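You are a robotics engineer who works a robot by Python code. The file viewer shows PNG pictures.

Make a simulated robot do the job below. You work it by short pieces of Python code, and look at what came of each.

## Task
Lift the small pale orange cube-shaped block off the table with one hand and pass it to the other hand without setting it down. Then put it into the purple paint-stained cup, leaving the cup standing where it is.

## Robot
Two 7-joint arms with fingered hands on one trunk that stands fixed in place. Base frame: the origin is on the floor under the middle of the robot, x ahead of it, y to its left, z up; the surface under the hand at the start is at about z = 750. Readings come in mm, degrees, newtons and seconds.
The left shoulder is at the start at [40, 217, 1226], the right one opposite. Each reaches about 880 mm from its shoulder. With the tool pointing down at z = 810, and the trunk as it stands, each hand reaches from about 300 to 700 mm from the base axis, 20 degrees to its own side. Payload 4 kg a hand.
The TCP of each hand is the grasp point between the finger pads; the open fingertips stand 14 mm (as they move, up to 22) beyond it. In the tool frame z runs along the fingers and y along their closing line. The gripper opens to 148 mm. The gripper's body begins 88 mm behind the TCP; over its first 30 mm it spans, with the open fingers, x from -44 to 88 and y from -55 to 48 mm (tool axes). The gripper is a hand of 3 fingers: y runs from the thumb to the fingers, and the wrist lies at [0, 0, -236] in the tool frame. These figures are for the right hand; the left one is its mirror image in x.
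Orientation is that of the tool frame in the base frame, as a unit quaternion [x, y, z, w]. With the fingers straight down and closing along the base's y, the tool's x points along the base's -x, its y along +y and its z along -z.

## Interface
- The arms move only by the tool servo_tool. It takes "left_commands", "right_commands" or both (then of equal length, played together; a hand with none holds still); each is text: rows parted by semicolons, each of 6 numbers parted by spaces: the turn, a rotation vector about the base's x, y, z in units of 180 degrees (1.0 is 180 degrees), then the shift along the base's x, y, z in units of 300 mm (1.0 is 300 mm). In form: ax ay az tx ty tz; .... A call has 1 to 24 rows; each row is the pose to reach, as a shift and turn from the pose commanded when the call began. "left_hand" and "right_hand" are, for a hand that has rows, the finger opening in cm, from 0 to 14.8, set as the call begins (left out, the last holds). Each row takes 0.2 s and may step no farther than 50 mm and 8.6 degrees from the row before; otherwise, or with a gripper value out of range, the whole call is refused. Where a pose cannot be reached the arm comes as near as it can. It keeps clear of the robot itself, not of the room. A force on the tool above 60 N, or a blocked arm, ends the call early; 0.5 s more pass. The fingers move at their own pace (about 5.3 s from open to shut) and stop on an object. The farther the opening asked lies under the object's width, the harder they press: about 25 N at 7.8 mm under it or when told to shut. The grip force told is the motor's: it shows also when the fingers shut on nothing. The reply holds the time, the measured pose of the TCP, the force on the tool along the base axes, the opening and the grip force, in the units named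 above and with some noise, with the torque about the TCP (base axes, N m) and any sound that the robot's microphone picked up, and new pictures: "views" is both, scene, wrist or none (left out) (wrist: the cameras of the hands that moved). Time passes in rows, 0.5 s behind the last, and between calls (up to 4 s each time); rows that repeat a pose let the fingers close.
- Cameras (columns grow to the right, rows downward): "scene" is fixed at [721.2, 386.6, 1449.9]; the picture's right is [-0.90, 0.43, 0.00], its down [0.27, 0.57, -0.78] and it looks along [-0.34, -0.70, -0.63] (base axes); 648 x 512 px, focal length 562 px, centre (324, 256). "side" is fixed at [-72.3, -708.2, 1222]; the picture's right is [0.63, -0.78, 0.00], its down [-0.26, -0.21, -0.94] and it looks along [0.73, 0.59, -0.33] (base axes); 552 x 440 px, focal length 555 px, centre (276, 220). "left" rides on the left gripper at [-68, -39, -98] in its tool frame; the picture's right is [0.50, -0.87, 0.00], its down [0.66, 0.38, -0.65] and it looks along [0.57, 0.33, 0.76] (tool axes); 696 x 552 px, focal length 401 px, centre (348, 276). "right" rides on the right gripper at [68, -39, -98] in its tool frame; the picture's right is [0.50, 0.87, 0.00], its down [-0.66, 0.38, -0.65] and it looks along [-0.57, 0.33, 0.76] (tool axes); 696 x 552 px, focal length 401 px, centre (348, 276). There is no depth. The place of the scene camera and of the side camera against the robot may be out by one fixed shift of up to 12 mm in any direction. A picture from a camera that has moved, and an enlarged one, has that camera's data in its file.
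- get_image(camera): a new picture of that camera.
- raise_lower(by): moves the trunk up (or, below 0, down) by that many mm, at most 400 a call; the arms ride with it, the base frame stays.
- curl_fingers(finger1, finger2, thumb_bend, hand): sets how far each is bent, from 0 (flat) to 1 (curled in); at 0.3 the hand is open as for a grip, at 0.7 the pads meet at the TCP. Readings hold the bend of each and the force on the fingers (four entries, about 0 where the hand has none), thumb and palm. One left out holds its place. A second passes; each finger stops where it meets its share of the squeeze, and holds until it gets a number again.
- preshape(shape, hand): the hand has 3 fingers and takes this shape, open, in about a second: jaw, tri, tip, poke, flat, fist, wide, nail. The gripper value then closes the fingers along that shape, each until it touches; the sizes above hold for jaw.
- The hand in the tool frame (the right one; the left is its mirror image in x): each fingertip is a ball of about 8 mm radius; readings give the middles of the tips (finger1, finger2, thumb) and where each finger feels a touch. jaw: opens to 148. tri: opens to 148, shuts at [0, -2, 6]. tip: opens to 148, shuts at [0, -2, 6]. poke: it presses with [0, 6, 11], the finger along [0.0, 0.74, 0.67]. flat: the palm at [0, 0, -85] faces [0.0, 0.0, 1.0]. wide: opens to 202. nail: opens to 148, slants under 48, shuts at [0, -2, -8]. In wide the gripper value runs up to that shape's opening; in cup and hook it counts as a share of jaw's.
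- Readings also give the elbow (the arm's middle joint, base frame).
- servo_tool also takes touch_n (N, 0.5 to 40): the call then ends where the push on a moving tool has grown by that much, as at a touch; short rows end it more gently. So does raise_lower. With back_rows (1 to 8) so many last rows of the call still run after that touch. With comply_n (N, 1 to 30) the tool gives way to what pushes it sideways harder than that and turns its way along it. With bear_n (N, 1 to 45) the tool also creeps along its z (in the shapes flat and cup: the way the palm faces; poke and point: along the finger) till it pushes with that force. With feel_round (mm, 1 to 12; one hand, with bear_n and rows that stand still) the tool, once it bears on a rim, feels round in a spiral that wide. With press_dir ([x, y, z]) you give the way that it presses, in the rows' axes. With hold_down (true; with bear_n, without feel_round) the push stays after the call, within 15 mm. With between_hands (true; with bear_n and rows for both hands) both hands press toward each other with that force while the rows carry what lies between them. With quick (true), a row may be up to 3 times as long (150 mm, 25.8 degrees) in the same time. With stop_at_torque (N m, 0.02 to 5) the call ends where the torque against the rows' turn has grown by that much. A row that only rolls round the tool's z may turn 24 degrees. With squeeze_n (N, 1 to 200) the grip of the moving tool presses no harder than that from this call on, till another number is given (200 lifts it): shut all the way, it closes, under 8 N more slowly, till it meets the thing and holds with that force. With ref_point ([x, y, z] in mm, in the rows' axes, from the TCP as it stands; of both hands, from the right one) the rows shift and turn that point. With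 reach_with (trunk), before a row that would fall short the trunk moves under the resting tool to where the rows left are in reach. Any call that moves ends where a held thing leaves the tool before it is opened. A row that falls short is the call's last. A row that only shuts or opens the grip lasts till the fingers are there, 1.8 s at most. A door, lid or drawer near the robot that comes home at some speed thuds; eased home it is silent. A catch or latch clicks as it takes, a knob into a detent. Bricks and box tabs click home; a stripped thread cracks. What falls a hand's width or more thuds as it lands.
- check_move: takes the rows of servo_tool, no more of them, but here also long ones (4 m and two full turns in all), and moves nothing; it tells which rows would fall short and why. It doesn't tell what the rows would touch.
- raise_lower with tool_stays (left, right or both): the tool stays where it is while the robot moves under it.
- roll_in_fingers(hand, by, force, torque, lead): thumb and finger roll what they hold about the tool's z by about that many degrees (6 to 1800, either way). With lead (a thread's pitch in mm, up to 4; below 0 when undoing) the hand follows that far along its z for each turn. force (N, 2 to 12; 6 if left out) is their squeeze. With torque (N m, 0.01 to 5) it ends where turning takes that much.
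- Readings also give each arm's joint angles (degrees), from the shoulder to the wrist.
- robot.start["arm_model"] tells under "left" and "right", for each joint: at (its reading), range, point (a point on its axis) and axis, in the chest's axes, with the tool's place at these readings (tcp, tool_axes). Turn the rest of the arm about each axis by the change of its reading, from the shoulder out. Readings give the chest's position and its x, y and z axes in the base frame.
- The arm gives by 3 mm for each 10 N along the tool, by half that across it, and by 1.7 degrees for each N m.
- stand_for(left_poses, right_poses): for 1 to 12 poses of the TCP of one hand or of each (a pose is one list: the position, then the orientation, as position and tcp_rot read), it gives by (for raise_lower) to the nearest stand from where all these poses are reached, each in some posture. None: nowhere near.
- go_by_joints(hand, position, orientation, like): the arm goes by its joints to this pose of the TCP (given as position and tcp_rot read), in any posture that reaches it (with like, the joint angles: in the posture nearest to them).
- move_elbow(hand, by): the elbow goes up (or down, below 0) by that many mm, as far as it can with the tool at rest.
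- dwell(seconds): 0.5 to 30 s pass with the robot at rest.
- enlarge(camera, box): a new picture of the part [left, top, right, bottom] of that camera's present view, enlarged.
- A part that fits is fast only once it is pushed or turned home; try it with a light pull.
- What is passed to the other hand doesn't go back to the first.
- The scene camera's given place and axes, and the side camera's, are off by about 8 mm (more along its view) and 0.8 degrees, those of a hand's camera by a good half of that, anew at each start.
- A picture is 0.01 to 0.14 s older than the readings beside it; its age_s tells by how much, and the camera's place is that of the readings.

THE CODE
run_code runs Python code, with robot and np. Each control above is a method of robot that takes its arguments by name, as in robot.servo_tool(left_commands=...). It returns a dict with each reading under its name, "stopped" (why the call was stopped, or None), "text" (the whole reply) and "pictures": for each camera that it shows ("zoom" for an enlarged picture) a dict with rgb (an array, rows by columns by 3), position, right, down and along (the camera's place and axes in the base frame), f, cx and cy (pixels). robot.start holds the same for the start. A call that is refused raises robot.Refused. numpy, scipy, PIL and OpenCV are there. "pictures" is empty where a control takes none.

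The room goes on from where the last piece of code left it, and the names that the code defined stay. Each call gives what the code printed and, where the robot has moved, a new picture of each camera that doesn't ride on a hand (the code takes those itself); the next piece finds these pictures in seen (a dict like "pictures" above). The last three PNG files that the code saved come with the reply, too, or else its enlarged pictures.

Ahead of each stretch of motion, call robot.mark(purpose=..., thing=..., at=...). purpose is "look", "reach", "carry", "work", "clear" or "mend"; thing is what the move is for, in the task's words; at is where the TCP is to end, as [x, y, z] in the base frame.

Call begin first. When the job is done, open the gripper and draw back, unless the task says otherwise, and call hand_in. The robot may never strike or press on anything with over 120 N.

Request:
begin()

```text
The code runs in /workdir/runs/start0.
time_s: 0.0
left_position: [451.4, -26.1, 1046.3]
left_tcp_rot: [-0.002, 1.0, 0.0, -0.001]
left_wrist_force: [-0.4, 0.0, 0.4]
left_ft_torque: [0.0, -0.01, -0.02]
left_finger_gap: 147.8
left_finger_force: 0.1
left_shape: jaw
left_bend: [0.3, 0.3, 0.3]
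left_finger forces: [0.1, 0.0, 0.0, 0.0, 0.0, 0.1]
left_fingertips: [[-70.4, 41.2, 6.2], [70.7, 41.1, 6.3], [-0.5, -82.0, 5.9]]
left_joint angles: [94.2, 10.0, -84.6, 96.7, -124.8, 117.5, -42.2]
left_elbow: [406.0, 249.6, 1254.7]
right_position: [355.2, -381.7, 1052.8]
right_tcp_rot: [-0.001, 1.0, 0.0, 0.0]
right_wrist_force: [0.9, -0.3, 0.1]
right_ft_torque: [0.01, 0.0, 0.02]
right_finger_gap: 148.0
right_finger_force: 0.1
right_shape: jaw
right_bend: [0.3, 0.3, 0.3]
right_finger forces: [0.0, 0.0, 0.0, 0.0, 0.0, 0.0]
right_fingertips: [[70.7, 41.0, 5.5], [-71.4, 41.4, 5.9], [0.5, -81.7, 6.1]]
right_joint angles: [-22.7, 118.7, 16.9, 125.2, -95.5, 81.0, 108.7]
right_elbow: [136.7, -533.3, 1385.1]
trunk travel left (down, up): [-396.0, 110.0]
chest position: [4.5, -1.5, 1224.8]
chest axes: [[1.0, 0.0002, -0.004], [-0.0002, 1.0, 0.0018], [0.004, -0.0018, 1.0]]
at 0 s; pictures: scene, side
```

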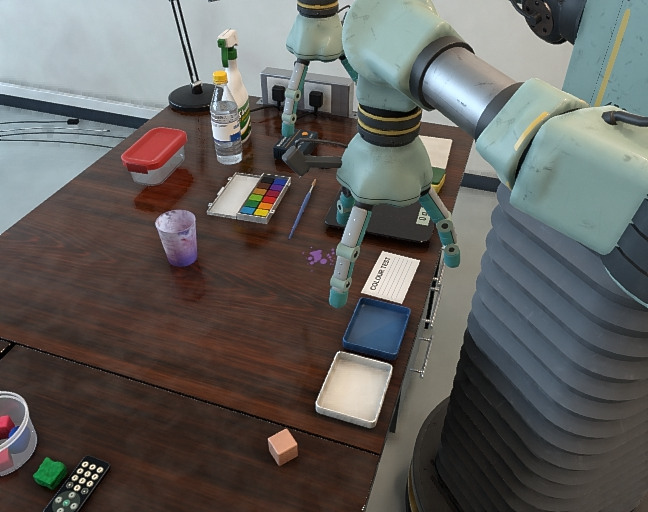

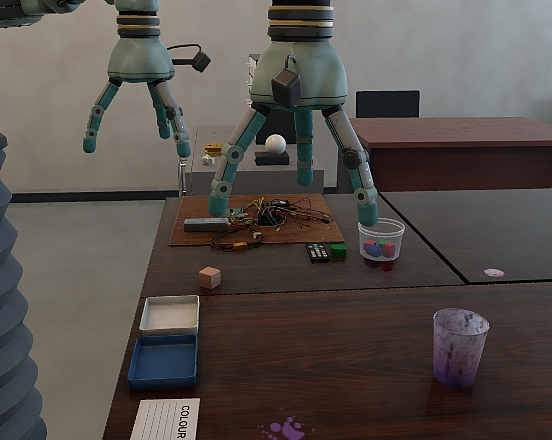

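```python
import numpy as np, json
from PIL import Image
print(robot.start.keys())
print(json.dumps(robot.start['arm_model'])[:3000])
P=robot.start['pictures']
for k,v in P.items(): print(k,{a:b for a,b in v.items() if a!='rgb'})
z1=robot.enlarge(camera='scene',box=[243,412,323,482])
z2=robot.enlarge(camera='side',box=[180,252,240,302])
print(z1['text'])
print({a:b for a,b in z1['pictures']['zoom'].items() if a!='rgb'},z1['pictures']['zoom']['rgb'].shape)
print({a:b for a,b in z2['pictures']['zoom'].items() if a!='rgb'},z2['pictures']['zoom']['rgb'].shape)
```

```text
dict_keys(['stopped', 'text', 'time_s', 'left_position', 'left_tcp_rot', 'left_wrist_force', 'left_ft_torque', 'left_finger_gap', 'left_finger_force', 'left_shape', 'left_bend', 'left_finger forces', 'left_fingertips', 'left_joint angles', 'left_elbow', 'right_position', 'right_tcp_rot', 'right_wrist_force', 'right_ft_torque', 'right_finger_gap', 'right_finger_force', 'right_shape', 'right_bend', 'right_finger forces', 'right_fingertips', 'right_joint angles', 'right_elbow', 'trunk travel left (down, up)', 'chest position', 'chest axes', 'pictures', 'arm_model'])
{"left": {"at": [94.16, 9.96, -84.55, 96.72, -124.83, 117.52, -42.21], "range": [[-66.0, 170.0], [-23.0, 147.0], [-147.0, 147.0], [2.0, 144.0], [-164.0, 164.0], [-164.0, 164.0], [-172.0, 172.0]], "point": [[35.1, 148.6, 0.7], [35.1, 218.8, 0.6], [142.7, 237.8, 8.8], [398.7, 252.5, 31.3], [432.9, 165.9, 42.8], [442.0, -21.8, 61.7], [442.4, -22.0, 6.7]], "axis": [[0.0, -1.0, 0.0018], [-0.0765, 0.0018, 0.9971], [-0.982, -0.1731, -0.0751], [0.0926, -0.0953, -0.9911], [-0.0483, 0.9938, -0.1001], [0.637, 0.5848, 0.5022], [-0.0065, 0.0035, 1.0]], "slides": [false, false, false, false, false, false, false], "tcp": [443.6, -22.6, -174.0], "tool_axes": [[-1.0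, -0.002, -0.0064], [-0.0019, 1.0, -0.0035], [0.0065, -0.0035, -1.0]]}, "right": {"at": [-22.68, 118.71, 16.89, 125.22, -95.48, 81.01, 108.68], "range": [[-66.0, 170.0], [-23.0, 147.0], [-147.0, 147.0], [2.0, 144.0], [-164.0, 164.0], [-164.0, 164.0], [-172.0, 172.0]], "point": [[35.1, -144.2, 1.2], [35.1, -214.3, 1.4], [55.2, -310.3, 50.2], [131.6, -530.2, 160.2], [215.0, -494.3, 136.5], [346.5, -377.3, 67.9], [346.9, -377.4, 12.9]], "axis": [[0.0, -1.0, 0.0018], [-0.9242, 0.0007, 0.382], [0.1835, -0.8763, 0.4455], [0.0521, 0.4612, 0.8858], [0.6962, 0.6191, -0.3633], [-0.2732, 0.8194, -0.5039], [0.0075, -0.002, -1.0]], "slides": [false, false, false, false, false, false, false], "tcp": [348.3, -377.8, -167.8], "tool_axes": [[-1.0, 0.0003, -0.0075], [0.0004, 1.0, -0.002], [0.0075, -0.002, -1.0]]}}
scene {'position': array([ 721.2,  386.6, 1449.9]), 'right': array([-0.9008,  0.4341,  0.    ]), 'down': array([ 0.2731,  0.5666, -0.7774]), 'along': array([-0.3375, -0.7003, -0.629 ]), 'f': 561.6, 'cx': 324.0, 'cy': 256.0, 'age_s': 0.042}
right {'position': array([ 289.7, -422.2, 1148.8]), 'right': array([-0.5008,  0.8656,  0.0029]), 'down': array([0.6559, 0.3774, 0.6537]), 'along': array([ 0.5648,  0.3292, -0.7568]), 'f': 401.4, 'cx': 348.0, 'cy': 276.0, 'age_s': 0.05}
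left {'position': array([ 519.3,  -65.6, 1145.3]), 'right': array([-4.976e-01, -8.674e-01,  1.000e-04]), 'down': array([-0.6554,  0.376 ,  0.6551]), 'along': array([-0.5682,  0.3259, -0.7556]), 'f': 401.4, 'cx': 348.0, 'cy': 276.0, 'age_s': 0.022}
side {'position': array([ -72.3, -708.2, 1222. ]), 'right': array([ 0.6282, -0.778 ,  0.    ]), 'down': array([-0.2566, -0.2072, -0.944 ]), 'along': array([ 0.7345,  0.5931, -0.3298]), 'f': 555.3, 'cx': 276.0, 'cy': 220.0, 'age_s': 0.04}
7.31 times; it has an f, cx and cy of its own
{'position': array([ 721.2,  386.6, 1449.9]), 'right': array([-0.9008,  0.4341,  0.    ]), 'down': array([ 0.2731,  0.5666, -0.7774]), 'along': array([-0.3375, -0.7003, -0.629 ]), 'f': 4107.4, 'cx': 623.9, 'cy': -1141.0, 'age_s': 0.042} (512, 648, 3)
{'position': array([ -72.3, -708.2, 1222. ]), 'right': array([ 0.6282, -0.778 ,  0.    ]), 'down': array([-0.2566, -0.2072, -0.944 ]), 'along': array([ 0.7345,  0.5931, -0.3298]), 'f': 4886.5, 'cx': 856.8, 'cy': -281.6, 'age_s': 0.04} (440, 552, 3)
at 0 s; pictures: 002_zoom.png, 003_zoom.png
```

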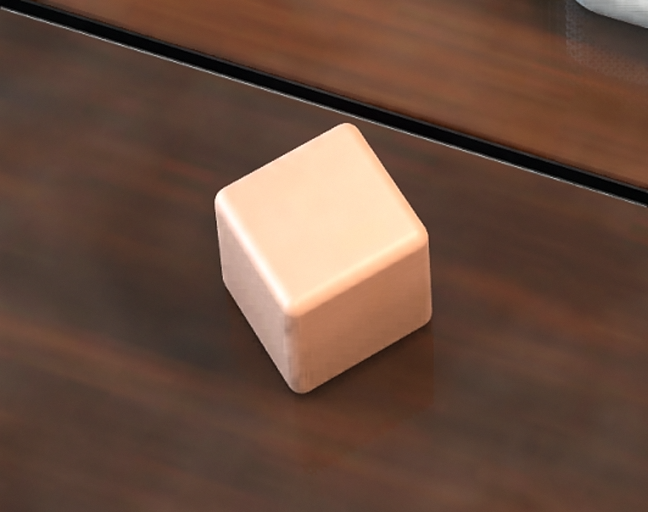

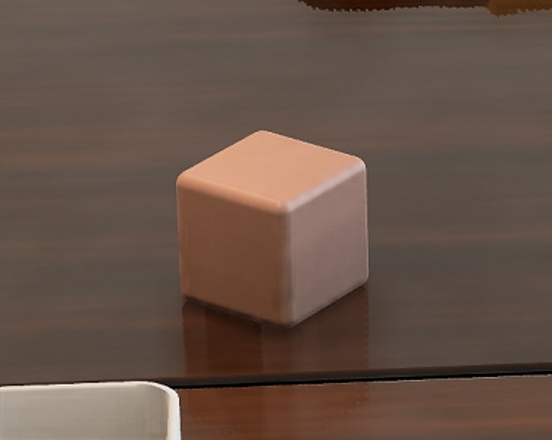

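```python
zb1=z1['pictures']['zoom']; zb2=z2['pictures']['zoom']
def save(p,name): Image.fromarray(np.asarray(p['rgb']).astype(np.uint8)).save(name)
zc1=robot.enlarge(camera='scene',box=[127,195,227,280])['pictures']['zoom']
zc2=robot.enlarge(camera='side',box=[400,295,520,400])['pictures']['zoom']
save(zc1,'c1.png');save(zc2,'c2.png')
im=np.hstack([P['left']['rgb'],P['right']['rgb']]); Image.fromarray(im.astype(np.uint8)).save('h.png')
```

```text
at 0 s; pictures: c1.png, c2.png, h.png
```

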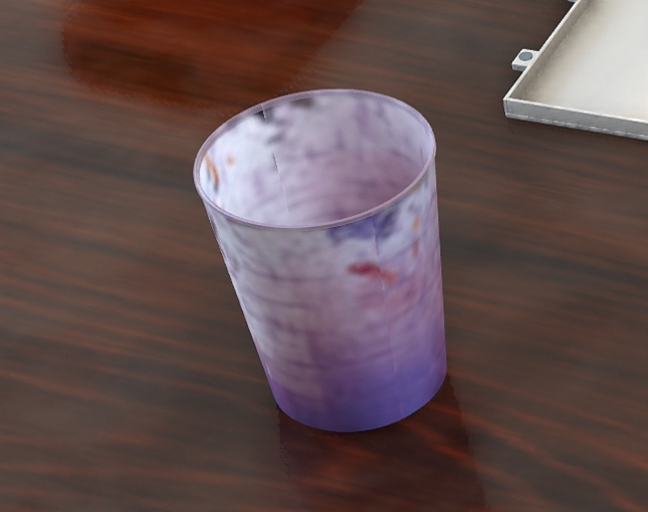

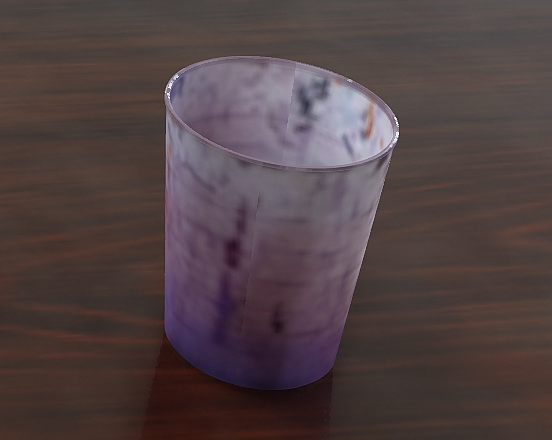

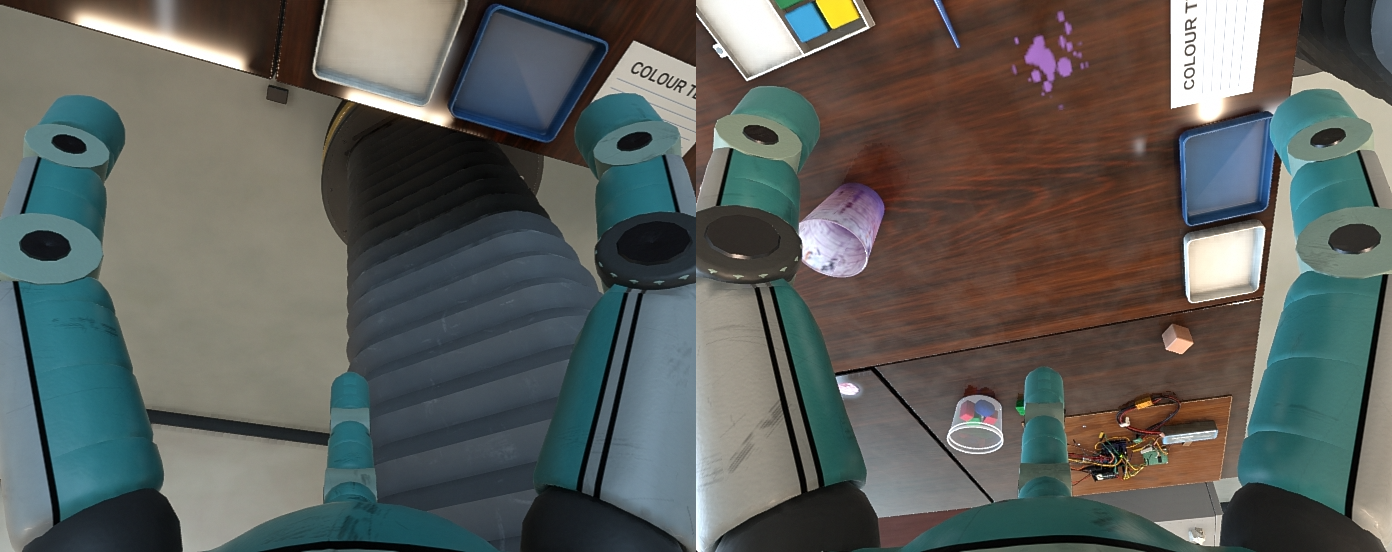

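```python
from scipy.optimize import least_squares
from scipy.spatial.transform import Rotation as R, Slerp
def ray(p,u,v):
    d=np.array(p['along'])+np.array(p['right'])*(u-p['cx'])/p['f']+np.array(p['down'])*(v-p['cy'])/p['f']
    return np.array(p['position']),d/np.linalg.norm(d)
def onz(p,u,v,z):
    o,d=ray(p,u,v); return o+d*(z-o[2])/d[2]
def proj(p,X):
    X=np.asarray(X,float)-p['position']; z=X@p['along']
    return np.stack([p['cx']+p['f']*(X@p['right'])/z,p['cy']+p['f']*(X@p['down'])/z],-1)
def tri(obs):
    A=np.zeros((3,3));b=np.zeros(3);rs=[]
    for p,u,v in obs:
        o,d=ray(p,u,v);M=np.eye(3)-np.outer(d,d);A+=M;b+=M@o;rs.append((M,o))
    X=np.linalg.solve(A,b);return X,[round(float(np.linalg.norm(M@(X-o))),1) for M,o in rs]
np.set_printoptions(precision=1,suppress=True)
print('cube centre',tri([(zb1,323,258),(zb2,273,228),(P['right'],1177-696,338)]))
print('cube centre',tri([(zb1,323,258),(zb2,273,228)]))
for z in (778,):
  print([onz(zb1,u,v,z) for u,v in [(349,119),(431,233),(290,316),(212,194)]])
  print([onz(zb2,u,v,z) for u,v in [(261,128),(368,160),(287,210),(175,178)]])
print([onz(zb1,u,v,750) for u,v in [(223,283),(298,398),(433,320)]])
print([onz(zb2,u,v,750) for u,v in [(181,296),(291,328),(370,281)]])
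print('rim',tri([(zc1,315,159),(zc2,282,113)]))
print('rim',tri([(zc1,315,159),(zc2,282,113),(P['right'],833-696,247)]))
zb3=robot.enlarge(camera='right',box=[446,308,516,368])['pictures']['zoom']
zc3=robot.enlarge(camera='right',box=[80,170,210,290])['pictures']['zoom']
```

```text
cube centre (array([583.9, -23.2, 771.5]), [1.8, 7.6, 7.5])
cube centre (array([586.1, -18.4, 777.2]), [1.1, 1.1])
[array([571.4, -43.7, 778. ]), array([567.2, -14.8, 778. ]), array([596.9, -10.4, 778. ]), array([600.5, -39.9, 778. ])]
[array([618.7,  19.9, 778. ]), array([621.3, -10.6, 778. ]), array([591.9, -15.2, 778. ]), array([588.2,  15.4, 778. ])]
[array([600.5, -38.9, 750. ]), array([596.7, -10.7, 750. ]), array([567.8, -14.5, 750. ])]
[array([587.8,  14.9, 750. ]), array([591.8, -15. , 750. ]), array([619.2, -12. , 750. ])]
rim (array([ 599.7, -489.2,  848.1]), [3.1, 3.1])
rim (array([ 596.6, -486.6,  844.8]), [8.2, 2.1, 10.4])
at 0 s; pictures: 006_zoom.png, 007_zoom.png
```

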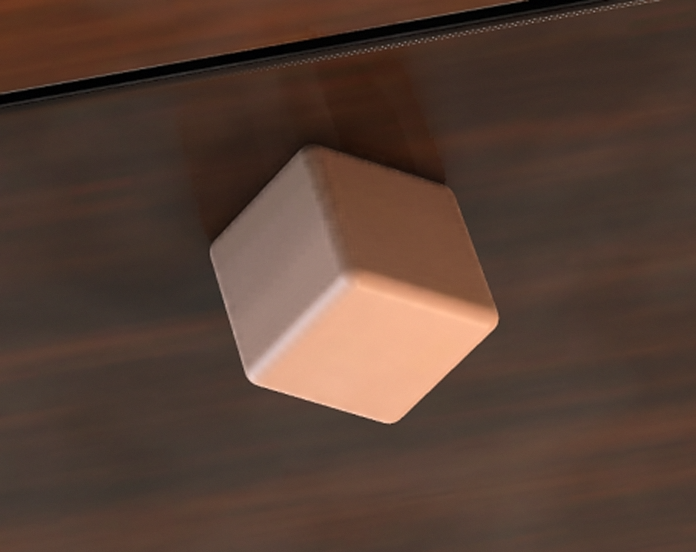

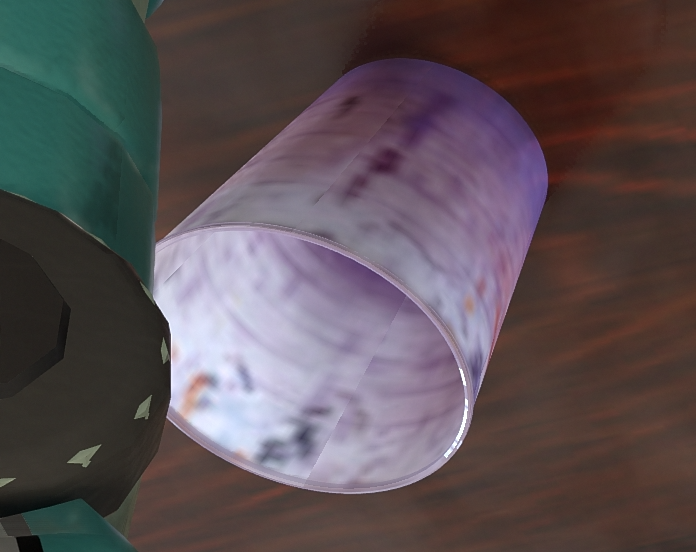

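```python
from PIL import ImageDraw
S=robot.start
def tips(s,h):
    return np.array(s[h+'_position'])+R.from_quat(s[h+'_tcp_rot']).apply(np.array(s[h+'_fingertips']))
def overlay(p,pts,name,rad=8,lines=None):
    im=Image.fromarray(np.asarray(p['rgb']).astype(np.uint8)); d=ImageDraw.Draw(im)
    for X in pts:
        u,v=proj(p,X); z=(np.array(X)-p['position'])@p['along']
        if z<=0: continue
        r=rad*p['f']/z
        d.ellipse([u-r,v-r,u+r,v+r],outline=(255,0,0))
    for L in (lines or []):
        d.line([tuple(q) for q in proj(p,np.array(L))],fill=(255,255,0))
    if name: im.save(name)
    return im
T=np.vstack([tips(S,'left'),tips(S,'right')])
f1=robot.enlarge(camera='side',box=[70,70,200,170])['pictures']['zoom']
f2=robot.enlarge(camera='side',box=[195,90,395,240])['pictures']['zoom']
f3=robot.enlarge(camera='scene',box=[310,180,480,315])['pictures']['zoom']
for p,n in((f1,'f1.png'),(f2,'f2.png'),(f3,'f3.png')):
    overlay(p,T,n); print(proj(p,T))
```

```text
[[ 391.   312.2]
 [  76.7  373.9]
 [ 470.4  387.1]
 [ 604.   632.6]
 [ 973.9  501.6]
 [1230.1  668.1]]
[[ -90.8  155.7]
 [-295.1  195.8]
 [ -39.2  204.4]
 [  47.6  364. ]
 [ 288.1  278.9]
 [ 454.6  387.1]]
[[ 122.5  484.2]
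 [ 543.9  338. ]
 [ 139.2  179.7]
 [ 236.5 -223.1]
 [ -68.9 -154. ]
 [ -30.7 -299.2]]
at 0 s; pictures: f1.png, f2.png, f3.png
```

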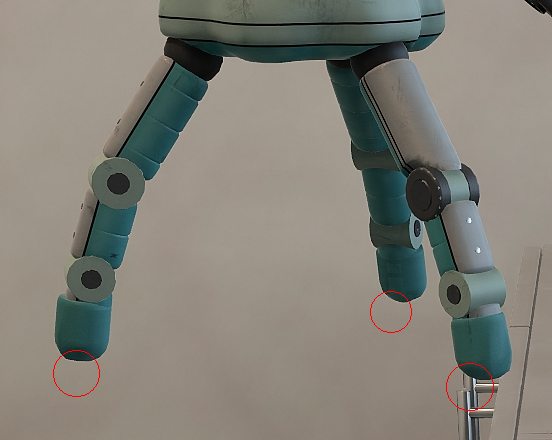

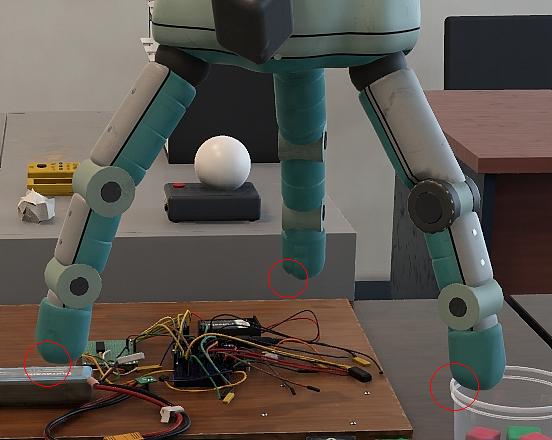

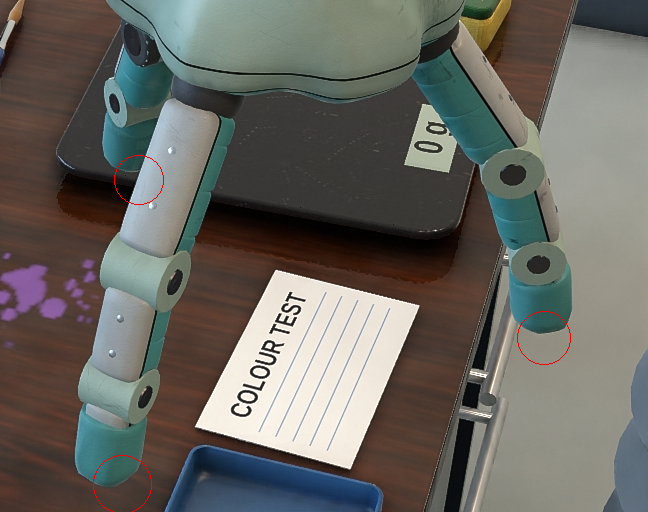

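```python
g1=robot.enlarge(camera='scene',box=[295,225,435,335])['pictures']['zoom']
g2=robot.enlarge(camera='side',box=[115,280,325,440])['pictures']['zoom']
g3=robot.enlarge(camera='right',box=[300,0,600,240])['pictures']['zoom']
```

```text
at 0 s; pictures: 011_zoom.png, 012_zoom.png, 013_zoom.png
```

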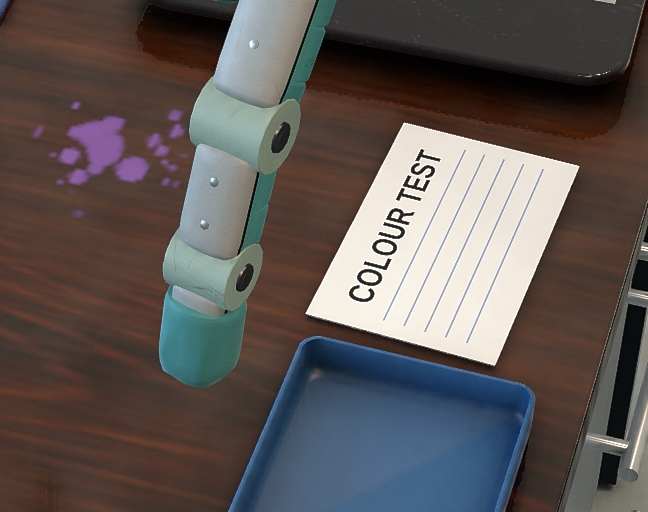

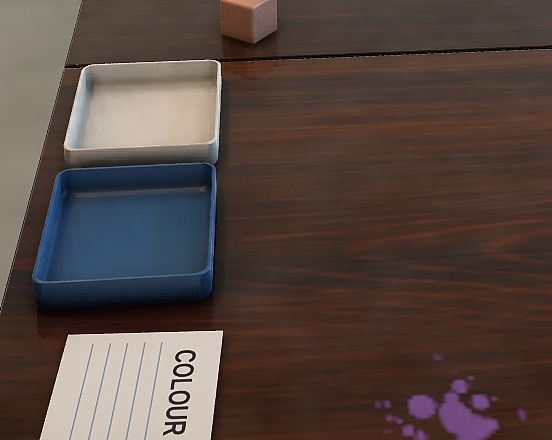

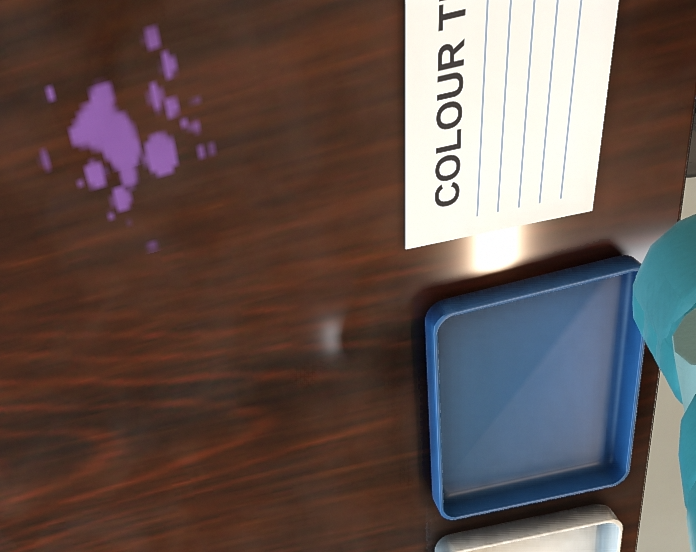

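```python
CAM={'scene':0,'side':1,'right':2,'left':3}
def cor(p,c):
    # c: 3 shifts (cam axes, mm), 3 turns (cam axes, deg)
    A=np.stack([p['right'],p['down'],p['along']],1)
    B=A@R.from_rotvec(np.radians(c[3:6])).as_matrix()
    q=dict(p); q['position']=p['position']+A@c[:3]; q['right'],q['down'],q['along']=B[:,0],B[:,1],B[:,2]
    return q
known=[('side',f1,T[0],(402,281)),('side',f1,T[1],(82,337)),('side',f1,T[2],(483,355)),
       ('side',f2,T[3],(62,341)),('side',f2,T[4],(303,259)),('side',f2,T[5],(477,365)),
       ('scene',f3,T[0],(108,456)),('scene',f3,T[1],(541,305)),('scene',f3,T[2],(130,145))]
flat=[[('scene',g1,(305,314)),('side',g2,(222.5,330.5)),('right',g3,(405,249))],
      [('scene',g1,(495,365)),('side',g2,(68,334.5)),('right',g3,(593,211)),('left',P['left'],(633,41))],
      [('scene',g1,(132,168)),('side',g2,(421,406)),('right',g3,(161,154))],
      [('scene',g1,(78,214)),('side',g2,(438,357)),('right',g3,(152,246))],
      [('scene',g1,(38,132)),('side',g2,(522,415)),('right',g3,(45,158))]]
# cube corners: signs in cube frame (sx,sy,top)
cub=[('scene',zb1,(-1,-1,1),(349,119)),('scene',zb1,(-1,1,1),(431,233)),('scene',zb1,(1,1,1),(290,314)),('scene',zb1,(1,-1,1),(212,194)),
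     ('scene',zb1,(1,-1,0),(223,283)),('scene',zb1,(1,1,0),(298,398)),('scene',zb1,(-1,1,0),(433,320)),
     ('side',zb2,(1,1,1),(261,128)),('side',zb2,(1,-1,1),(368,160)),('side',zb2,(-1,-1,1),(287,208)),('side',zb2,(-1,1,1),(175,176)),
     ('side',zb2,(-1,1,0),(181,296)),('side',zb2,(-1,-1,0),(291,328)),('side',zb2,(1,-1,0),(370,281)),
     ('right',zb3,(-1,-1,1),(347,272)),('right',zb3,(-1,1,1),(502,321)),('right',zb3,(1,1,1),(393,427)),('right',zb3,(1,-1,1),(247,381)),
     ('right',zb3,(-1,-1,0),(308,141)),('right',zb3,(-1,1,0),(453,185)),('right',zb3,(1,-1,0),(207,247))]
rim=[('scene',zc1,[(194,175),(436,147),(335,89),(295,231),(230,117),(400,198),(400,101),(220,213)]),
     ('side',zc2,[(164,96),(400,130),(245,56),(310,171),(340,75),(210,146)]),
     ('right',zc3,[(250,222),(474,410),(350,493),(400,281),(220,456)])]
bot=[('scene',zc1,[(345,432),(290,418),(420,407)]),('side',zc2,[(280,390),(200,367),(325,376)]),('right',zc3,[(410,58),(500,96),(545,160),(360,66)])]
def unpack(x): return x[:24].reshape(4,6),x[24],x[25:29],x[29:34],x[34:].reshape(-1,2)
def res(x):
    C,zt,cb,cp,F=unpack(x); r=[]
    for i,(sp,sr) in enumerate([(7,.6),(7,.6),(3,.35),(3,.35)]): r+=list(C[i,:3]/sp)+list(C[i,3:]/sr)
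    r.append((zt-750)/5)
    def e(n,p,X,uv,s):
        q=cor(p,C[CAM[n]]); z=(X-q['position'])@q['along']; return list((proj(q,X)-uv)*z/q['f']/s)
    for n,p,X,uv in known: r+=e(n,p,X,uv,1.2)
    for f,obs in zip(F,flat):
        for n,p,uv in obs: r+=e(n,p,np.array([*f,zt]),uv,.8)
    Rz=R.from_euler('z',cb[2],degrees=True)
    for n,p,s,uv in cub: r+=e(n,p,np.array([cb[0],cb[1],zt])+Rz.apply([s[0]*cb[3]/2,s[1]*cb[3]/2,s[2]*cb[3]]),uv,1.)
    for L,z,rad in((rim,zt+cp[2],cp[3]),(bot,zt,cp[4])):
        for n,p,uvs in L:
            for uv in uvs: r.append((np.linalg.norm(onz(cor(p,C[CAM[n]]),*uv,z)[:2]-cp[:2])-rad)/1.5)
    return np.array(r)
x0=np.r_[np.zeros(24),750,585,-20,8,30,598,-488,95,38,30,np.ravel([onz(o[0][1],*o[0][2],750)[:2] for o in flat])]
sol=least_squares(res,x0); C,zt,cb,cp,F=unpack(sol.x)
sd=np.sqrt(np.diag(np.linalg.inv(sol.jac.T@sol.jac)))
np.set_printoptions(precision=2,suppress=True)
print(C,zt,cb,cp,sol.cost,len(sol.fun)); print(sd[24:34])
```

```text
[[  6.31   4.33  12.75  -0.45  -0.27   0.24]
 [ -5.69   8.92  11.89   0.11   0.12  -1.  ]
 [  0.75   2.19  -4.62  -0.46   0.23  -0.54]
 [-11.21  24.53  19.4   -2.95  -2.06   0.89]] 753.9897380805519 [585.47 -17.08   7.93  28.25] [ 600.75 -481.02   88.01   36.26   24.75] 141.37066242995104 146
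[1.33 1.41 1.37 0.77 0.3  1.95 1.67 0.84 0.37 0.74]
at 0 s; pictures: none, as the robot has not moved
```

```python
flat[0].append(flat[1].pop())
sol=least_squares(res,x0); C,zt,cb,cp,F=unpack(sol.x)
sd=np.sqrt(np.diag(np.linalg.inv(sol.jac.T@sol.jac)))
print(C,zt,cb,cp,sol.cost,len(sol.fun)); print(sd[24:34]); print(sol.fun)
def circ(c,r,z): return [[c[0]+r*np.cos(a),c[1]+r*np.sin(a),z] for a in np.linspace(0,2*np.pi,60)]
ims=[overlay(cor(p,C[CAM[n]]),[],None,lines=[circ(cp,cp[3],zt+cp[2]),circ(cp,cp[4],zt)]).resize((552,440)) for n,p in(('scene',zc1),('side',zc2),('right',zc3))]
Image.fromarray(np.hstack(ims)).save('cup.png')
```

```text
[[ 2.5   2.69  9.37 -0.63  0.1   0.2 ]
 [-7.22  7.4   9.82 -0.07  0.17 -0.59]
 [ 2.    2.05 -5.06 -0.27  0.28 -0.16]
 [ 0.52 -2.64 -1.94  0.31  0.16 -0.13]] 752.4833096905659 [585.05 -15.3    7.56  28.34] [ 598.68 -480.76   86.98   36.21   26.02] 15.245985415466949 146
[1.34 1.41 1.37 0.77 0.3  1.93 1.66 0.86 0.37 0.78]
[ 0.36  0.38  1.34 -1.05  0.17  0.33 -1.03  1.06  1.4  -0.12  0.28 -0.98
  0.67  0.68 -1.69 -0.76  0.8  -0.46  0.17 -0.88 -0.65  0.88  0.45 -0.37
  0.5  -0.37  0.19  0.39  0.23 -0.1  -0.06 -0.26 -0.61  0.08 -0.18 -0.17
  0.22  0.71 -0.52 -0.54 -0.13 -0.44  0.3   0.02  0.87  0.35  0.85  0.35
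 -0.08  0.05 -0.24 -0.04  1.13  0.16  0.77 -0.17 -0.3   0.05 -0.18  0.15
 -0.3   0.13 -0.08 -0.13 -0.67 -0.2  -0.3   0.12  0.13  0.1  -0.85 -0.21
 -0.41 -0.03  0.22 -0.14 -0.01 -0.46  0.13  0.28 -0.17  0.26  0.08  0.07
 -0.48  0.34  0.04  0.07 -0.1   0.11  0.03 -0.02 -0.45 -0.32 -0.45  0.59
 -0.26  0.33  0.21 -0.36  0.3   0.19 -0.38  0.64  0.61 -0.03 -0.02  0.24
 -0.31 -0.03  0.27 -0.29 -0.19 -0.14 -0.03 -0.02 -0.06 -0.63  0.14 -0.01
  0.24  0.41 -0.05 -0.05 -0.53 -0.11 -0.11  0.21  0.25  0.09  0.19 -0.09
  0.3   0.02 -0.02 -0.25 -0.03  0.36 -0.25 -0.02 -0.95  0.37 -0.04 -0.09
  0.62  0.03]
at 0 s; pictures: cup.png
```

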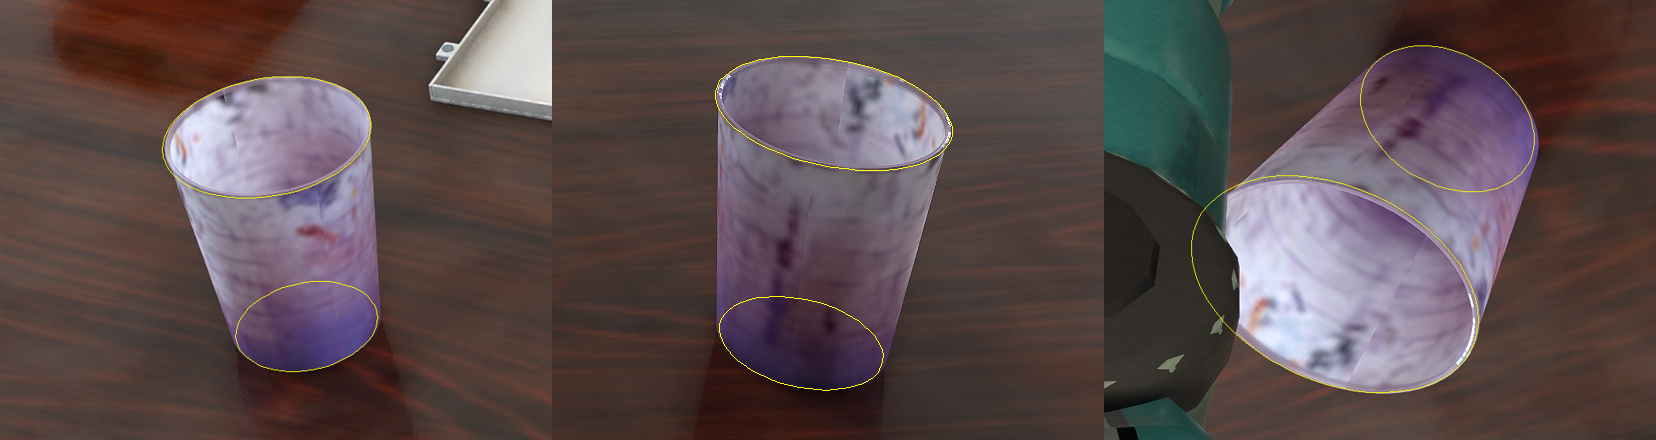

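```python
C0=C.copy()
for nm,uv in dict(bottle=(230,160),spray=(240,140),lunch=(157,172),lamp=(195,100),white=(354,392)).items():
    print(nm,onz(cor(P['scene'],C[0]),*uv,zt))
cmd={h:(np.array(S[h+'_position'],float),R.from_quat(S[h+'_tcp_rot'])) for h in('left','right')}
DOWN=R.from_quat([0,1,0,0])
rz=lambda a:R.from_euler('z',a,degrees=True)
rx=lambda a:R.from_euler('x',a,degrees=True)
def rows(h,poses):
    p0,R0=cmd[h]
    return '; '.join(' '.join('%.5f'%v for v in np.r_[(Rq*R0.inv()).as_rotvec()/np.pi,(np.array(p)-p0)/300]) for p,Rq in poses)
Rg=rz(cb[2])*DOWN
G=np.array([cb[0],cb[1],zt+cb[3]-10+6])+Rg.apply([0,2.8,0])
H=np.array([540,-180,1000.]); RL=rx(-90)*DOWN; RR=rx(90)*DOWN
print(G)
print(robot.check_move(left_commands=rows('left',[(G+[0,0,60],Rg),(G,Rg),(G+[0,0,60],Rg),((G+H)/2+[0,0,40],rx(-45)*DOWN),(H,RL),(H+[0,90,0],RL)]))['text'])
for a in (0,-30,30):
  print(robot.check_move(right_commands=rows('right',[(H+[0,-70,0],RR),(H,RR),([570,-340,980],rx(45)*DOWN),([599,-481,900],rz(a)*DOWN),([599,-481,850],rz(a)*DOWN)]))['text'])
print(robot.stand_for(left_poses=[[*G,*Rg.as_quat()],[*H,*RL.as_quat()]],right_poses=[[*H,*RR.as_quat()],[599,-481,850,0,1,0,0]])['text'])
```

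```text
bottle [ 398.22 -796.17  752.48]
spray [ 342.51 -881.93  752.48]
lunch [ 570.48 -818.37  752.48]
lamp [  378.82 -1169.87   752.48]
white [451.91 -61.74 752.48]
[584.68 -12.52 776.83]
every row is in reach
left fingertips at the last pose, as now bent (base frame): [[610.0, -95.0, 961.0], [468.0, -95.0, 960.0], [539.0, -95.0, 1083.0]]
right hand would fall short: row 1, 2, 3, 4, 5 (row 1: joint 1 at its end (1 is at the shoulder); short by 59.0 mm and 22.0 degrees; another posture of the arm reaches the last pose; with reach_with the robot looks for a place from which the rows are in reach)
right fingertips at the last pose, as now bent (base frame): [[528.0, -439.0, 845.0], [670.0, -439.0, 845.0], [599.0, -562.0, 845.0]]
right hand would fall short: row 1, 2, 3, 4, 5 (row 1: joint 1 at its end (1 is at the shoulder); short by 59.0 mm and 22.0 degrees; another posture of the arm reaches the last pose; with reach_with the robot looks for a place from which the rows are in reach)
right fingertips at the last pose, as now bent (base frame): [[558.0, -409.0, 845.0], [681.0, -480.0, 845.0], [558.0, -551.0, 845.0]]
right hand would fall short: row 1, 2, 3, 4, 5 (row 1: joint 1 at its end (1 is at the shoulder); short by 59.0 mm and 22.0 degrees; another posture of the arm reaches the last pose; with reach_with the robot looks for a place from which the rows are in reach)
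right fingertips at the last pose, as now bent (base frame): [[517.0, -480.0, 845.0], [640.0, -409.0, 845.0], [640.0, -551.0, 845.0]]
by: None
at 0 s; pictures: scene, side
```

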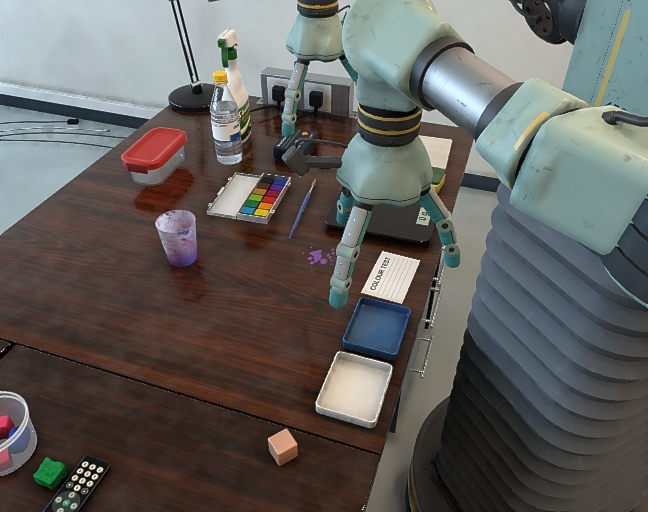

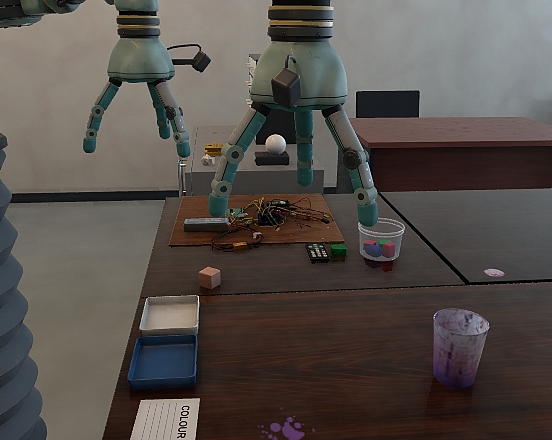

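```python
AM=S['arm_model']; CP=np.array(S['chest position']); CA=np.array(S['chest axes']).T
def fk(h,q,dz=0,full=False):
    m=AM[h]; Rr=np.eye(3); t=np.zeros(3); pts=[]
    for i in range(7):
        a=np.array(m['axis'][i]); p=np.array(m['point'][i]); pts.append(Rr@p+t)
        Ri=R.from_rotvec(a/np.linalg.norm(a)*np.radians(q[i]-m['at'][i])).as_matrix()
        t=t+Rr@(p-Ri@p); Rr=Rr@Ri
    w=lambda x:CP+[0,0,dz]+CA@x
    pos=w(Rr@np.array(m['tcp'])+t); Rt=R.from_matrix(CA@Rr@np.array(m['tool_axes']).T)
    return (pos,Rt,[w(p) for p in pts]) if full else (pos,Rt)
for h in AM: print(fk(h,AM[h]['at'])[0],fk(h,AM[h]['at'])[1].as_quat())
def ik(h,p,Rq,q0,dz=0,w=.02):
    lo,hi=np.array(AM[h]['range']).T
    def r(q):
        a,b=fk(h,q,dz); return np.r_[a-p,(b*Rq.inv()).as_rotvec()*300,(q-q0)*w]
    s=least_squares(r,np.clip(q0,lo+1,hi-1),bounds=(lo,hi),max_nfev=60); return s.x,np.linalg.norm(s.fun[:6])
rng=np.random.default_rng(0)
lo,hi=np.array(AM['right']['range']).T
for name,p,Rq in(('H',H+[0,-60,0],RR),('cup',np.array([599,-481,850]),DOWN)):
    print(name)
    for k in range(14):
        q,e=ik('right',p,Rq,rng.uniform(lo,hi) if k else np.array(AM['right']['at']))
        if e<1: print(q.round(0),fk('right',q,full=True)[2][3].round(0))
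print(robot.stand_for(right_poses=[[*H,*RR.as_quat()],[599,-481,850,0,1,0,0]])['text'])
print(robot.stand_for(left_poses=[[*G,*Rg.as_quat()],[*H,*RL.as_quat()]])['text'])
```

```text
[ 447.41  -23.7  1048.98] [-0.  1. -0.  0.]
[ 352.2  -378.93 1054.93] [ 0.  1. -0.  0.]
H
[  86.   39. -147.   51.    2.  115.    7.] [ 331. -434. 1180.]
[  67.   47.  -93.   51. -145. -104.  -83.] [ 287. -464. 1118.]
[  71.   47. -102.   51. -139. -105.  -86.] [ 293. -463. 1130.]
[  81.   43. -131.   51. -116. -110.  -94.] [ 316. -449. 1164.]
[  41.   29.   -3.   51.  164. -133.  -36.] [ 274. -390. 1004.]
[ 60.  47. -75.  51. -43. 105.  38.] [ 277. -462. 1095.]
[ 61.  47. -78.  51. -41. 105.  37.] [ 279. -463. 1098.]
[  41.   30.   -7.   51. -109.  130.   47.] [ 272. -397. 1008.]
cup
[ 79.  11. 101.  33.  62.  91.  19.] [ 385. -314. 1152.]
[  61.   29.  -12.   33.   63. -115.  -69.] [ 337. -385. 1093.]
[  60.   25.    4.   33.   48. -118.  -73.] [ 343. -370. 1088.]
[  89.   33. -147.   33.  -58.   73.   56.] [ 354. -401. 1195.]
[ 64.  16.  40.  33. 113. 114.  18.] [ 361. -335. 1095.]
[ 82.  12. 113.  33.  51.  86.  21.] [ 386. -318. 1164.]
[  61.   22.   13.   33.   39. -118.  -76.] [ 347. -361. 1088.]
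[ 79.  11. 101.  33.  61.  90.  19.] [ 385. -314. 1152.]
by: None
by: -200.0
at 0 s; pictures: scene, side
```

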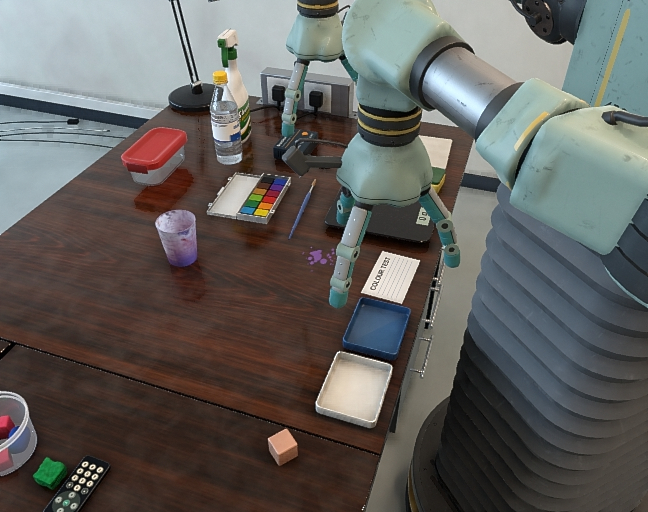

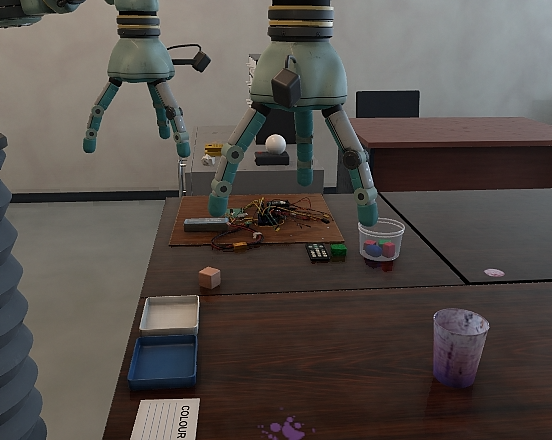

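```python
q0=np.array(AM['right']['at']); q1,e=ik('right',H+[0,-60,0],RR,np.array([71,47,-102,51,-25,106,28.]));print(q1,e)
for s in np.linspace(0,1,9):
    p,Rq,pts=fk('right',q0+(q1-q0)*s,full=True); print(p.round(0),Rq.apply([0,0,1]),pts[3].round(0))
def interp(a,b,n,ease=True):
    s=np.arange(1,n+1)/n
    if ease: s=.5-.5*np.cos(np.pi*s)
    sl=Slerp([0,1],R.concatenate([a[1],b[1]]))
    return [(np.array(a[0])+(np.array(b[0])-a[0])*t,sl(t)) for t in s]
for Hh in ([540,-180,1000],[480,-180,950],[450,-100,950],[450,-50,1000],[500,-100,950]):
    Hh=np.array(Hh,float)
    ps=interp(cmd['right'],(Hh+[0,-60,0],RR),18)+[(Hh,RR),([570,-340,980],rx(45)*DOWN),([599,-481,900],DOWN),([599,-481,850],DOWN)]
    print(Hh,robot.check_move(right_commands=rows('right',ps))['text'].split('\n')[0])
```

```text
[  70.74   46.98 -102.14   51.11  -24.68  104.67   28.36] 0.00045810130815597473
[ 352. -379. 1055.] [ 0. -0. -1.] [ 137. -532. 1384.]
[ 334. -414. 1040.] [-0.05  0.22 -0.97] [  93. -559. 1342.]
[ 325. -422. 1016.] [-0.05  0.49 -0.87] [  68. -576. 1288.]
[ 332. -410.  991.] [-0.02  0.72 -0.69] [  66. -581. 1229.]
[ 354. -384.  971.] [ 0.02  0.88 -0.47] [  87. -576. 1175.]
[ 390. -350.  960.] [ 0.03  0.96 -0.27] [ 126. -560. 1133.]
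[ 435. -312.  959.] [ 0.03  0.99 -0.11] [ 179. -534. 1110.]
[ 486. -275.  971.] [ 0.02  1.   -0.02] [ 237. -502. 1109.]
[ 540. -240. 1000.] [-0.  1.  0.] [ 293. -463. 1130.]
[ 540. -180. 1000.] right hand would fall short: row 13, 14, 15, 16, 17, 18, 19, 20, 21, 22 (row 13: joint 1 at its end (1 is at the shoulder); short by 17.0 mm and 6.0 degrees; another posture of the arm reaches the last pose; with reach_with the robot looks for a place from which the rows are in reach)
[ 480. -180.  950.] right hand would fall short: row 12, 13, 14, 15, 16, 17, 18, 19, 20, 21, 22 (row 12: joint 1 at its end (1 is at the shoulder); short by 3.0 mm and 1.0 degrees; another posture of the arm reaches the last pose; with reach_with the robot looks for a place from which the rows are in reach)
[ 450. -100.  950.] right hand would fall short: row 13, 14, 15, 16, 17, 18, 19, 20, 21, 22 (row 13: joint 1 at its end (1 is at the shoulder); short by 14.0 mm and 5.0 degrees; another posture of the arm reaches the last pose; with reach_with the robot looks for a place from which the rows are in reach)
[ 450.  -50. 1000.] right hand would fall short: row 14, 15, 16, 17, 18, 19, 20, 21, 22 (row 14: joint 1, 2 at its end (1 is at the shoulder); short by 8.0 mm and 3.0 degrees; another posture of the arm reaches the last pose; with reach_with the robot looks for a place from which the rows are in reach)
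[ 500. -100.  950.] right hand would fall short: row 12, 13, 14, 15, 16, 17, 18, 19, 20, 21, 22 (row 12: joint 1 at its end (1 is at the shoulder); short by 6.0 mm and 2.0 degrees; another posture of the arm reaches the last pose; with reach_with the robot looks for a place from which the rows are in reach)
at 0 s; pictures: scene, side
```

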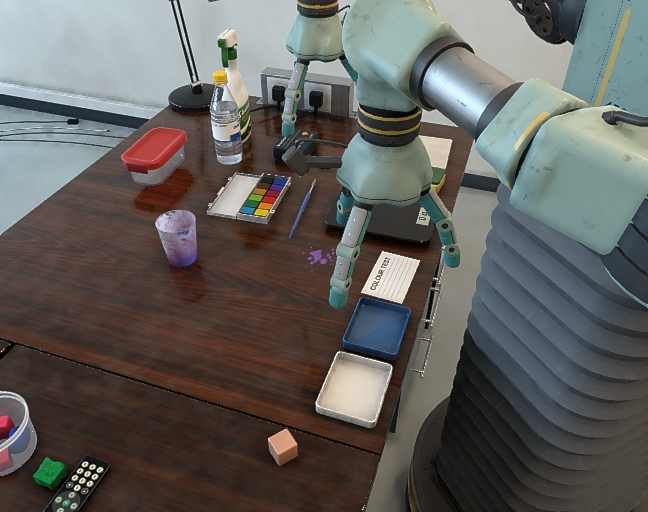

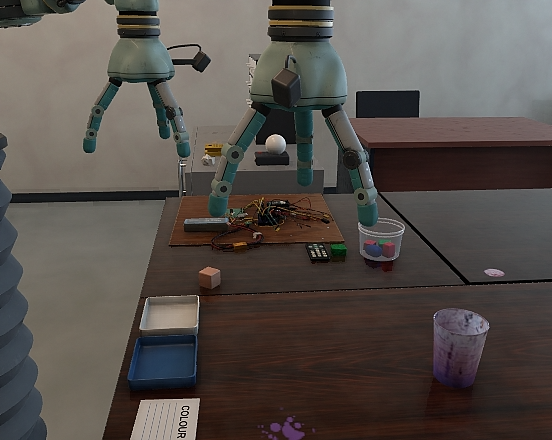

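```python
def arc(qa,qb,a,b,n):
    s=np.arange(1,n+1)/n; s=.35*s+.65*(.5-.5*np.cos(np.pi*s))
    pa,Ra=fk('right',qa); pb,Rb=fk('right',qb); out=[]
    for t in s:
        p,Rq=fk('right',qa+(qb-qa)*t); out.append((p+(1-t)*(a[0]-pa)+t*(b[0]-pb),Rq))
    out[-1]=b; return out
ps=arc(q0,q1,cmd['right'],(H+[0,-60,0],RR),19)
tail=[(H,RR),([570,-340,980],rx(45)*DOWN),([599,-481,900],DOWN),([599,-481,850],DOWN)]
print(robot.check_move(right_commands=rows('right',ps+tail))['text'])
```

```text
every row is in reach
right fingertips at the last pose, as now bent (base frame): [[528.0, -439.0, 845.0], [670.0, -439.0, 845.0], [599.0, -562.0, 845.0]]
at 0 s; pictures: scene, side
```

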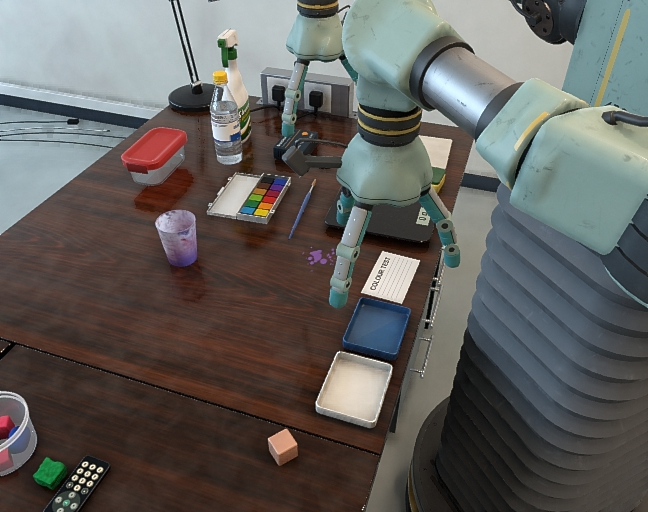

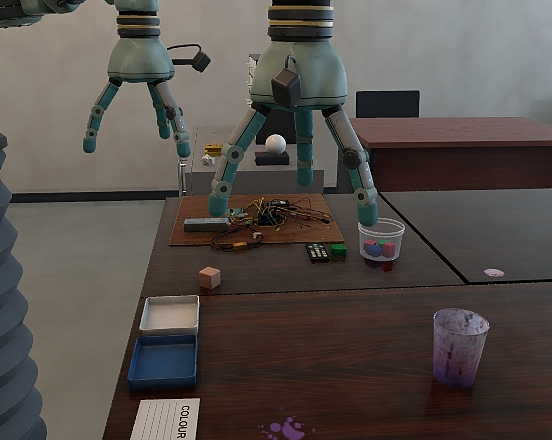

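```python
def bez(pts,Ra,Rb,n,r0=0.,r1=1.,mix=.3):
    s=np.arange(1,n+1)/n; s=mix*s+(1-mix)*(.5-.5*np.cos(np.pi*s))
    sl=Slerp([0,1],R.concatenate([Ra,Rb])); out=[]
    for t in s:
        Q=[np.array(p,float) for p in pts]
        while len(Q)>1: Q=[a*(1-t)+b*t for a,b in zip(Q,Q[1:])]
        out.append((Q[0],sl(float(np.clip((t-r0)/(r1-r0),0,1)))))
    return out
def steps(h,ps):
    a=[cmd[h]]+list(ps)
    return max(np.linalg.norm(np.array(y[0])-x[0]) for x,y in zip(a,a[1:])),max(np.degrees((y[1]*x[1].inv()).magnitude()) for x,y in zip(a,a[1:]))
def go(left=None,right=None,**kw):
    global last
    if left: kw['left_commands']=rows('left',left)
    if right: kw['right_commands']=rows('right',right)
    last=robot.servo_tool(**kw)
    for h,ps in(('left',left),('right',right)):
        if ps: cmd[h]=(np.array(ps[-1][0],float),ps[-1][1]) if not last['stopped'] else (np.array(last[h+'_position']),R.from_quat(last[h+'_tcp_rot']))
    print(last['text']); return last
pre=G+[0,0,45]
ps=bez([cmd['left'][0],pre+[0,0,110],pre],cmd['left'][1],Rg,14); print(steps('left',ps))
robot.mark(purpose='reach',thing='small pale orange cube-shaped block',at=[round(float(v),1) for v in G])
r1=go(left=ps,left_hand=6.4,views='wrist')
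def cube_lines(c,Rc,a):
    V=lambda s:np.array(c)+Rc.apply(np.array(s)*a/2)
    L=[]
    for i in range(3):
        for u in(-1,1):
            for v in(-1,1):
                s=[u,v]; L.append([V(s[:i]+[-1]+s[i:]),V(s[:i]+[1]+s[i:])])
    return L
cc=np.array([cb[0],cb[1],zt+cb[3]/2])
overlay(r1['pictures']['left'],tips(r1,'left'),'w.png',lines=cube_lines(cc,rz(cb[2]),cb[3]))
z=robot.enlarge(camera='side',box=[150,200,270,300])['pictures']['zoom']
overlay(cor(z,C[1]),tips(r1,'left'),'s.png',lines=cube_lines(cc,rz(cb[2]),cb[3]))
```

```text
(np.float64(27.158764449752997), np.float64(0.7277070769468063))
time_s: 4.1
left_position: [584.3, -11.6, 822.3]
left_tcp_rot: [-0.064, 0.998, -0.001, -0.002]
left_wrist_force: [-0.2, -0.2, -1.1]
left_ft_torque: [0.03, 0.01, 0.0]
left_finger_gap: 64.3
left_finger_force: 0.1
left_shape: jaw
left_bend: [0.53, 0.53, 0.53]
left_finger forces: [0.0, 0.0, 0.0, 0.0, 0.1, 0.0]
left_fingertips: [[-35.2, 20.1, 6.7], [34.4, 20.1, 5.9], [0.6, -39.6, 6.4]]
left_joint angles: [73.8, -0.1, -91.4, 50.5, -130.0, 94.0, -58.9]
left_elbow: [391.5, 187.3, 1123.6]
right_position: [355.4, -381.6, 1052.6]
right_tcp_rot: [-0.001, 1.0, 0.0, -0.001]
right_wrist_force: [0.2, -0.1, -0.3]
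right_ft_torque: [0.0, -0.01, -0.03]
right_finger_gap: 148.0
right_finger_force: 0.0
right_shape: jaw
right_bend: [0.3, 0.3, 0.3]
right_finger forces: [0.0, 0.1, 0.1, 0.0, 0.0, 0.0]
right_fingertips: [[70.7, 41.0, 5.5], [-71.4, 41.4, 5.9], [0.5, -81.7, 6.1]]
right_joint angles: [-22.6, 118.8, 16.9, 125.2, -95.3, 81.1, 108.6]
right_elbow: [136.2, -534.2, 1381.1]
left joints allow a turn about the tool's z of: [110.0, -240.0]
trunk travel left (down, up): [-396.0, 110.0]
chest position: [5.4, -2.4, 1224.0]
chest axes: [[1.0, 0.0, -0.0042], [0.0, 1.0, 0.0019], [0.0042, -0.0019, 1.0]]
at 4 s; pictures: scene, side, w.png, s.png
```

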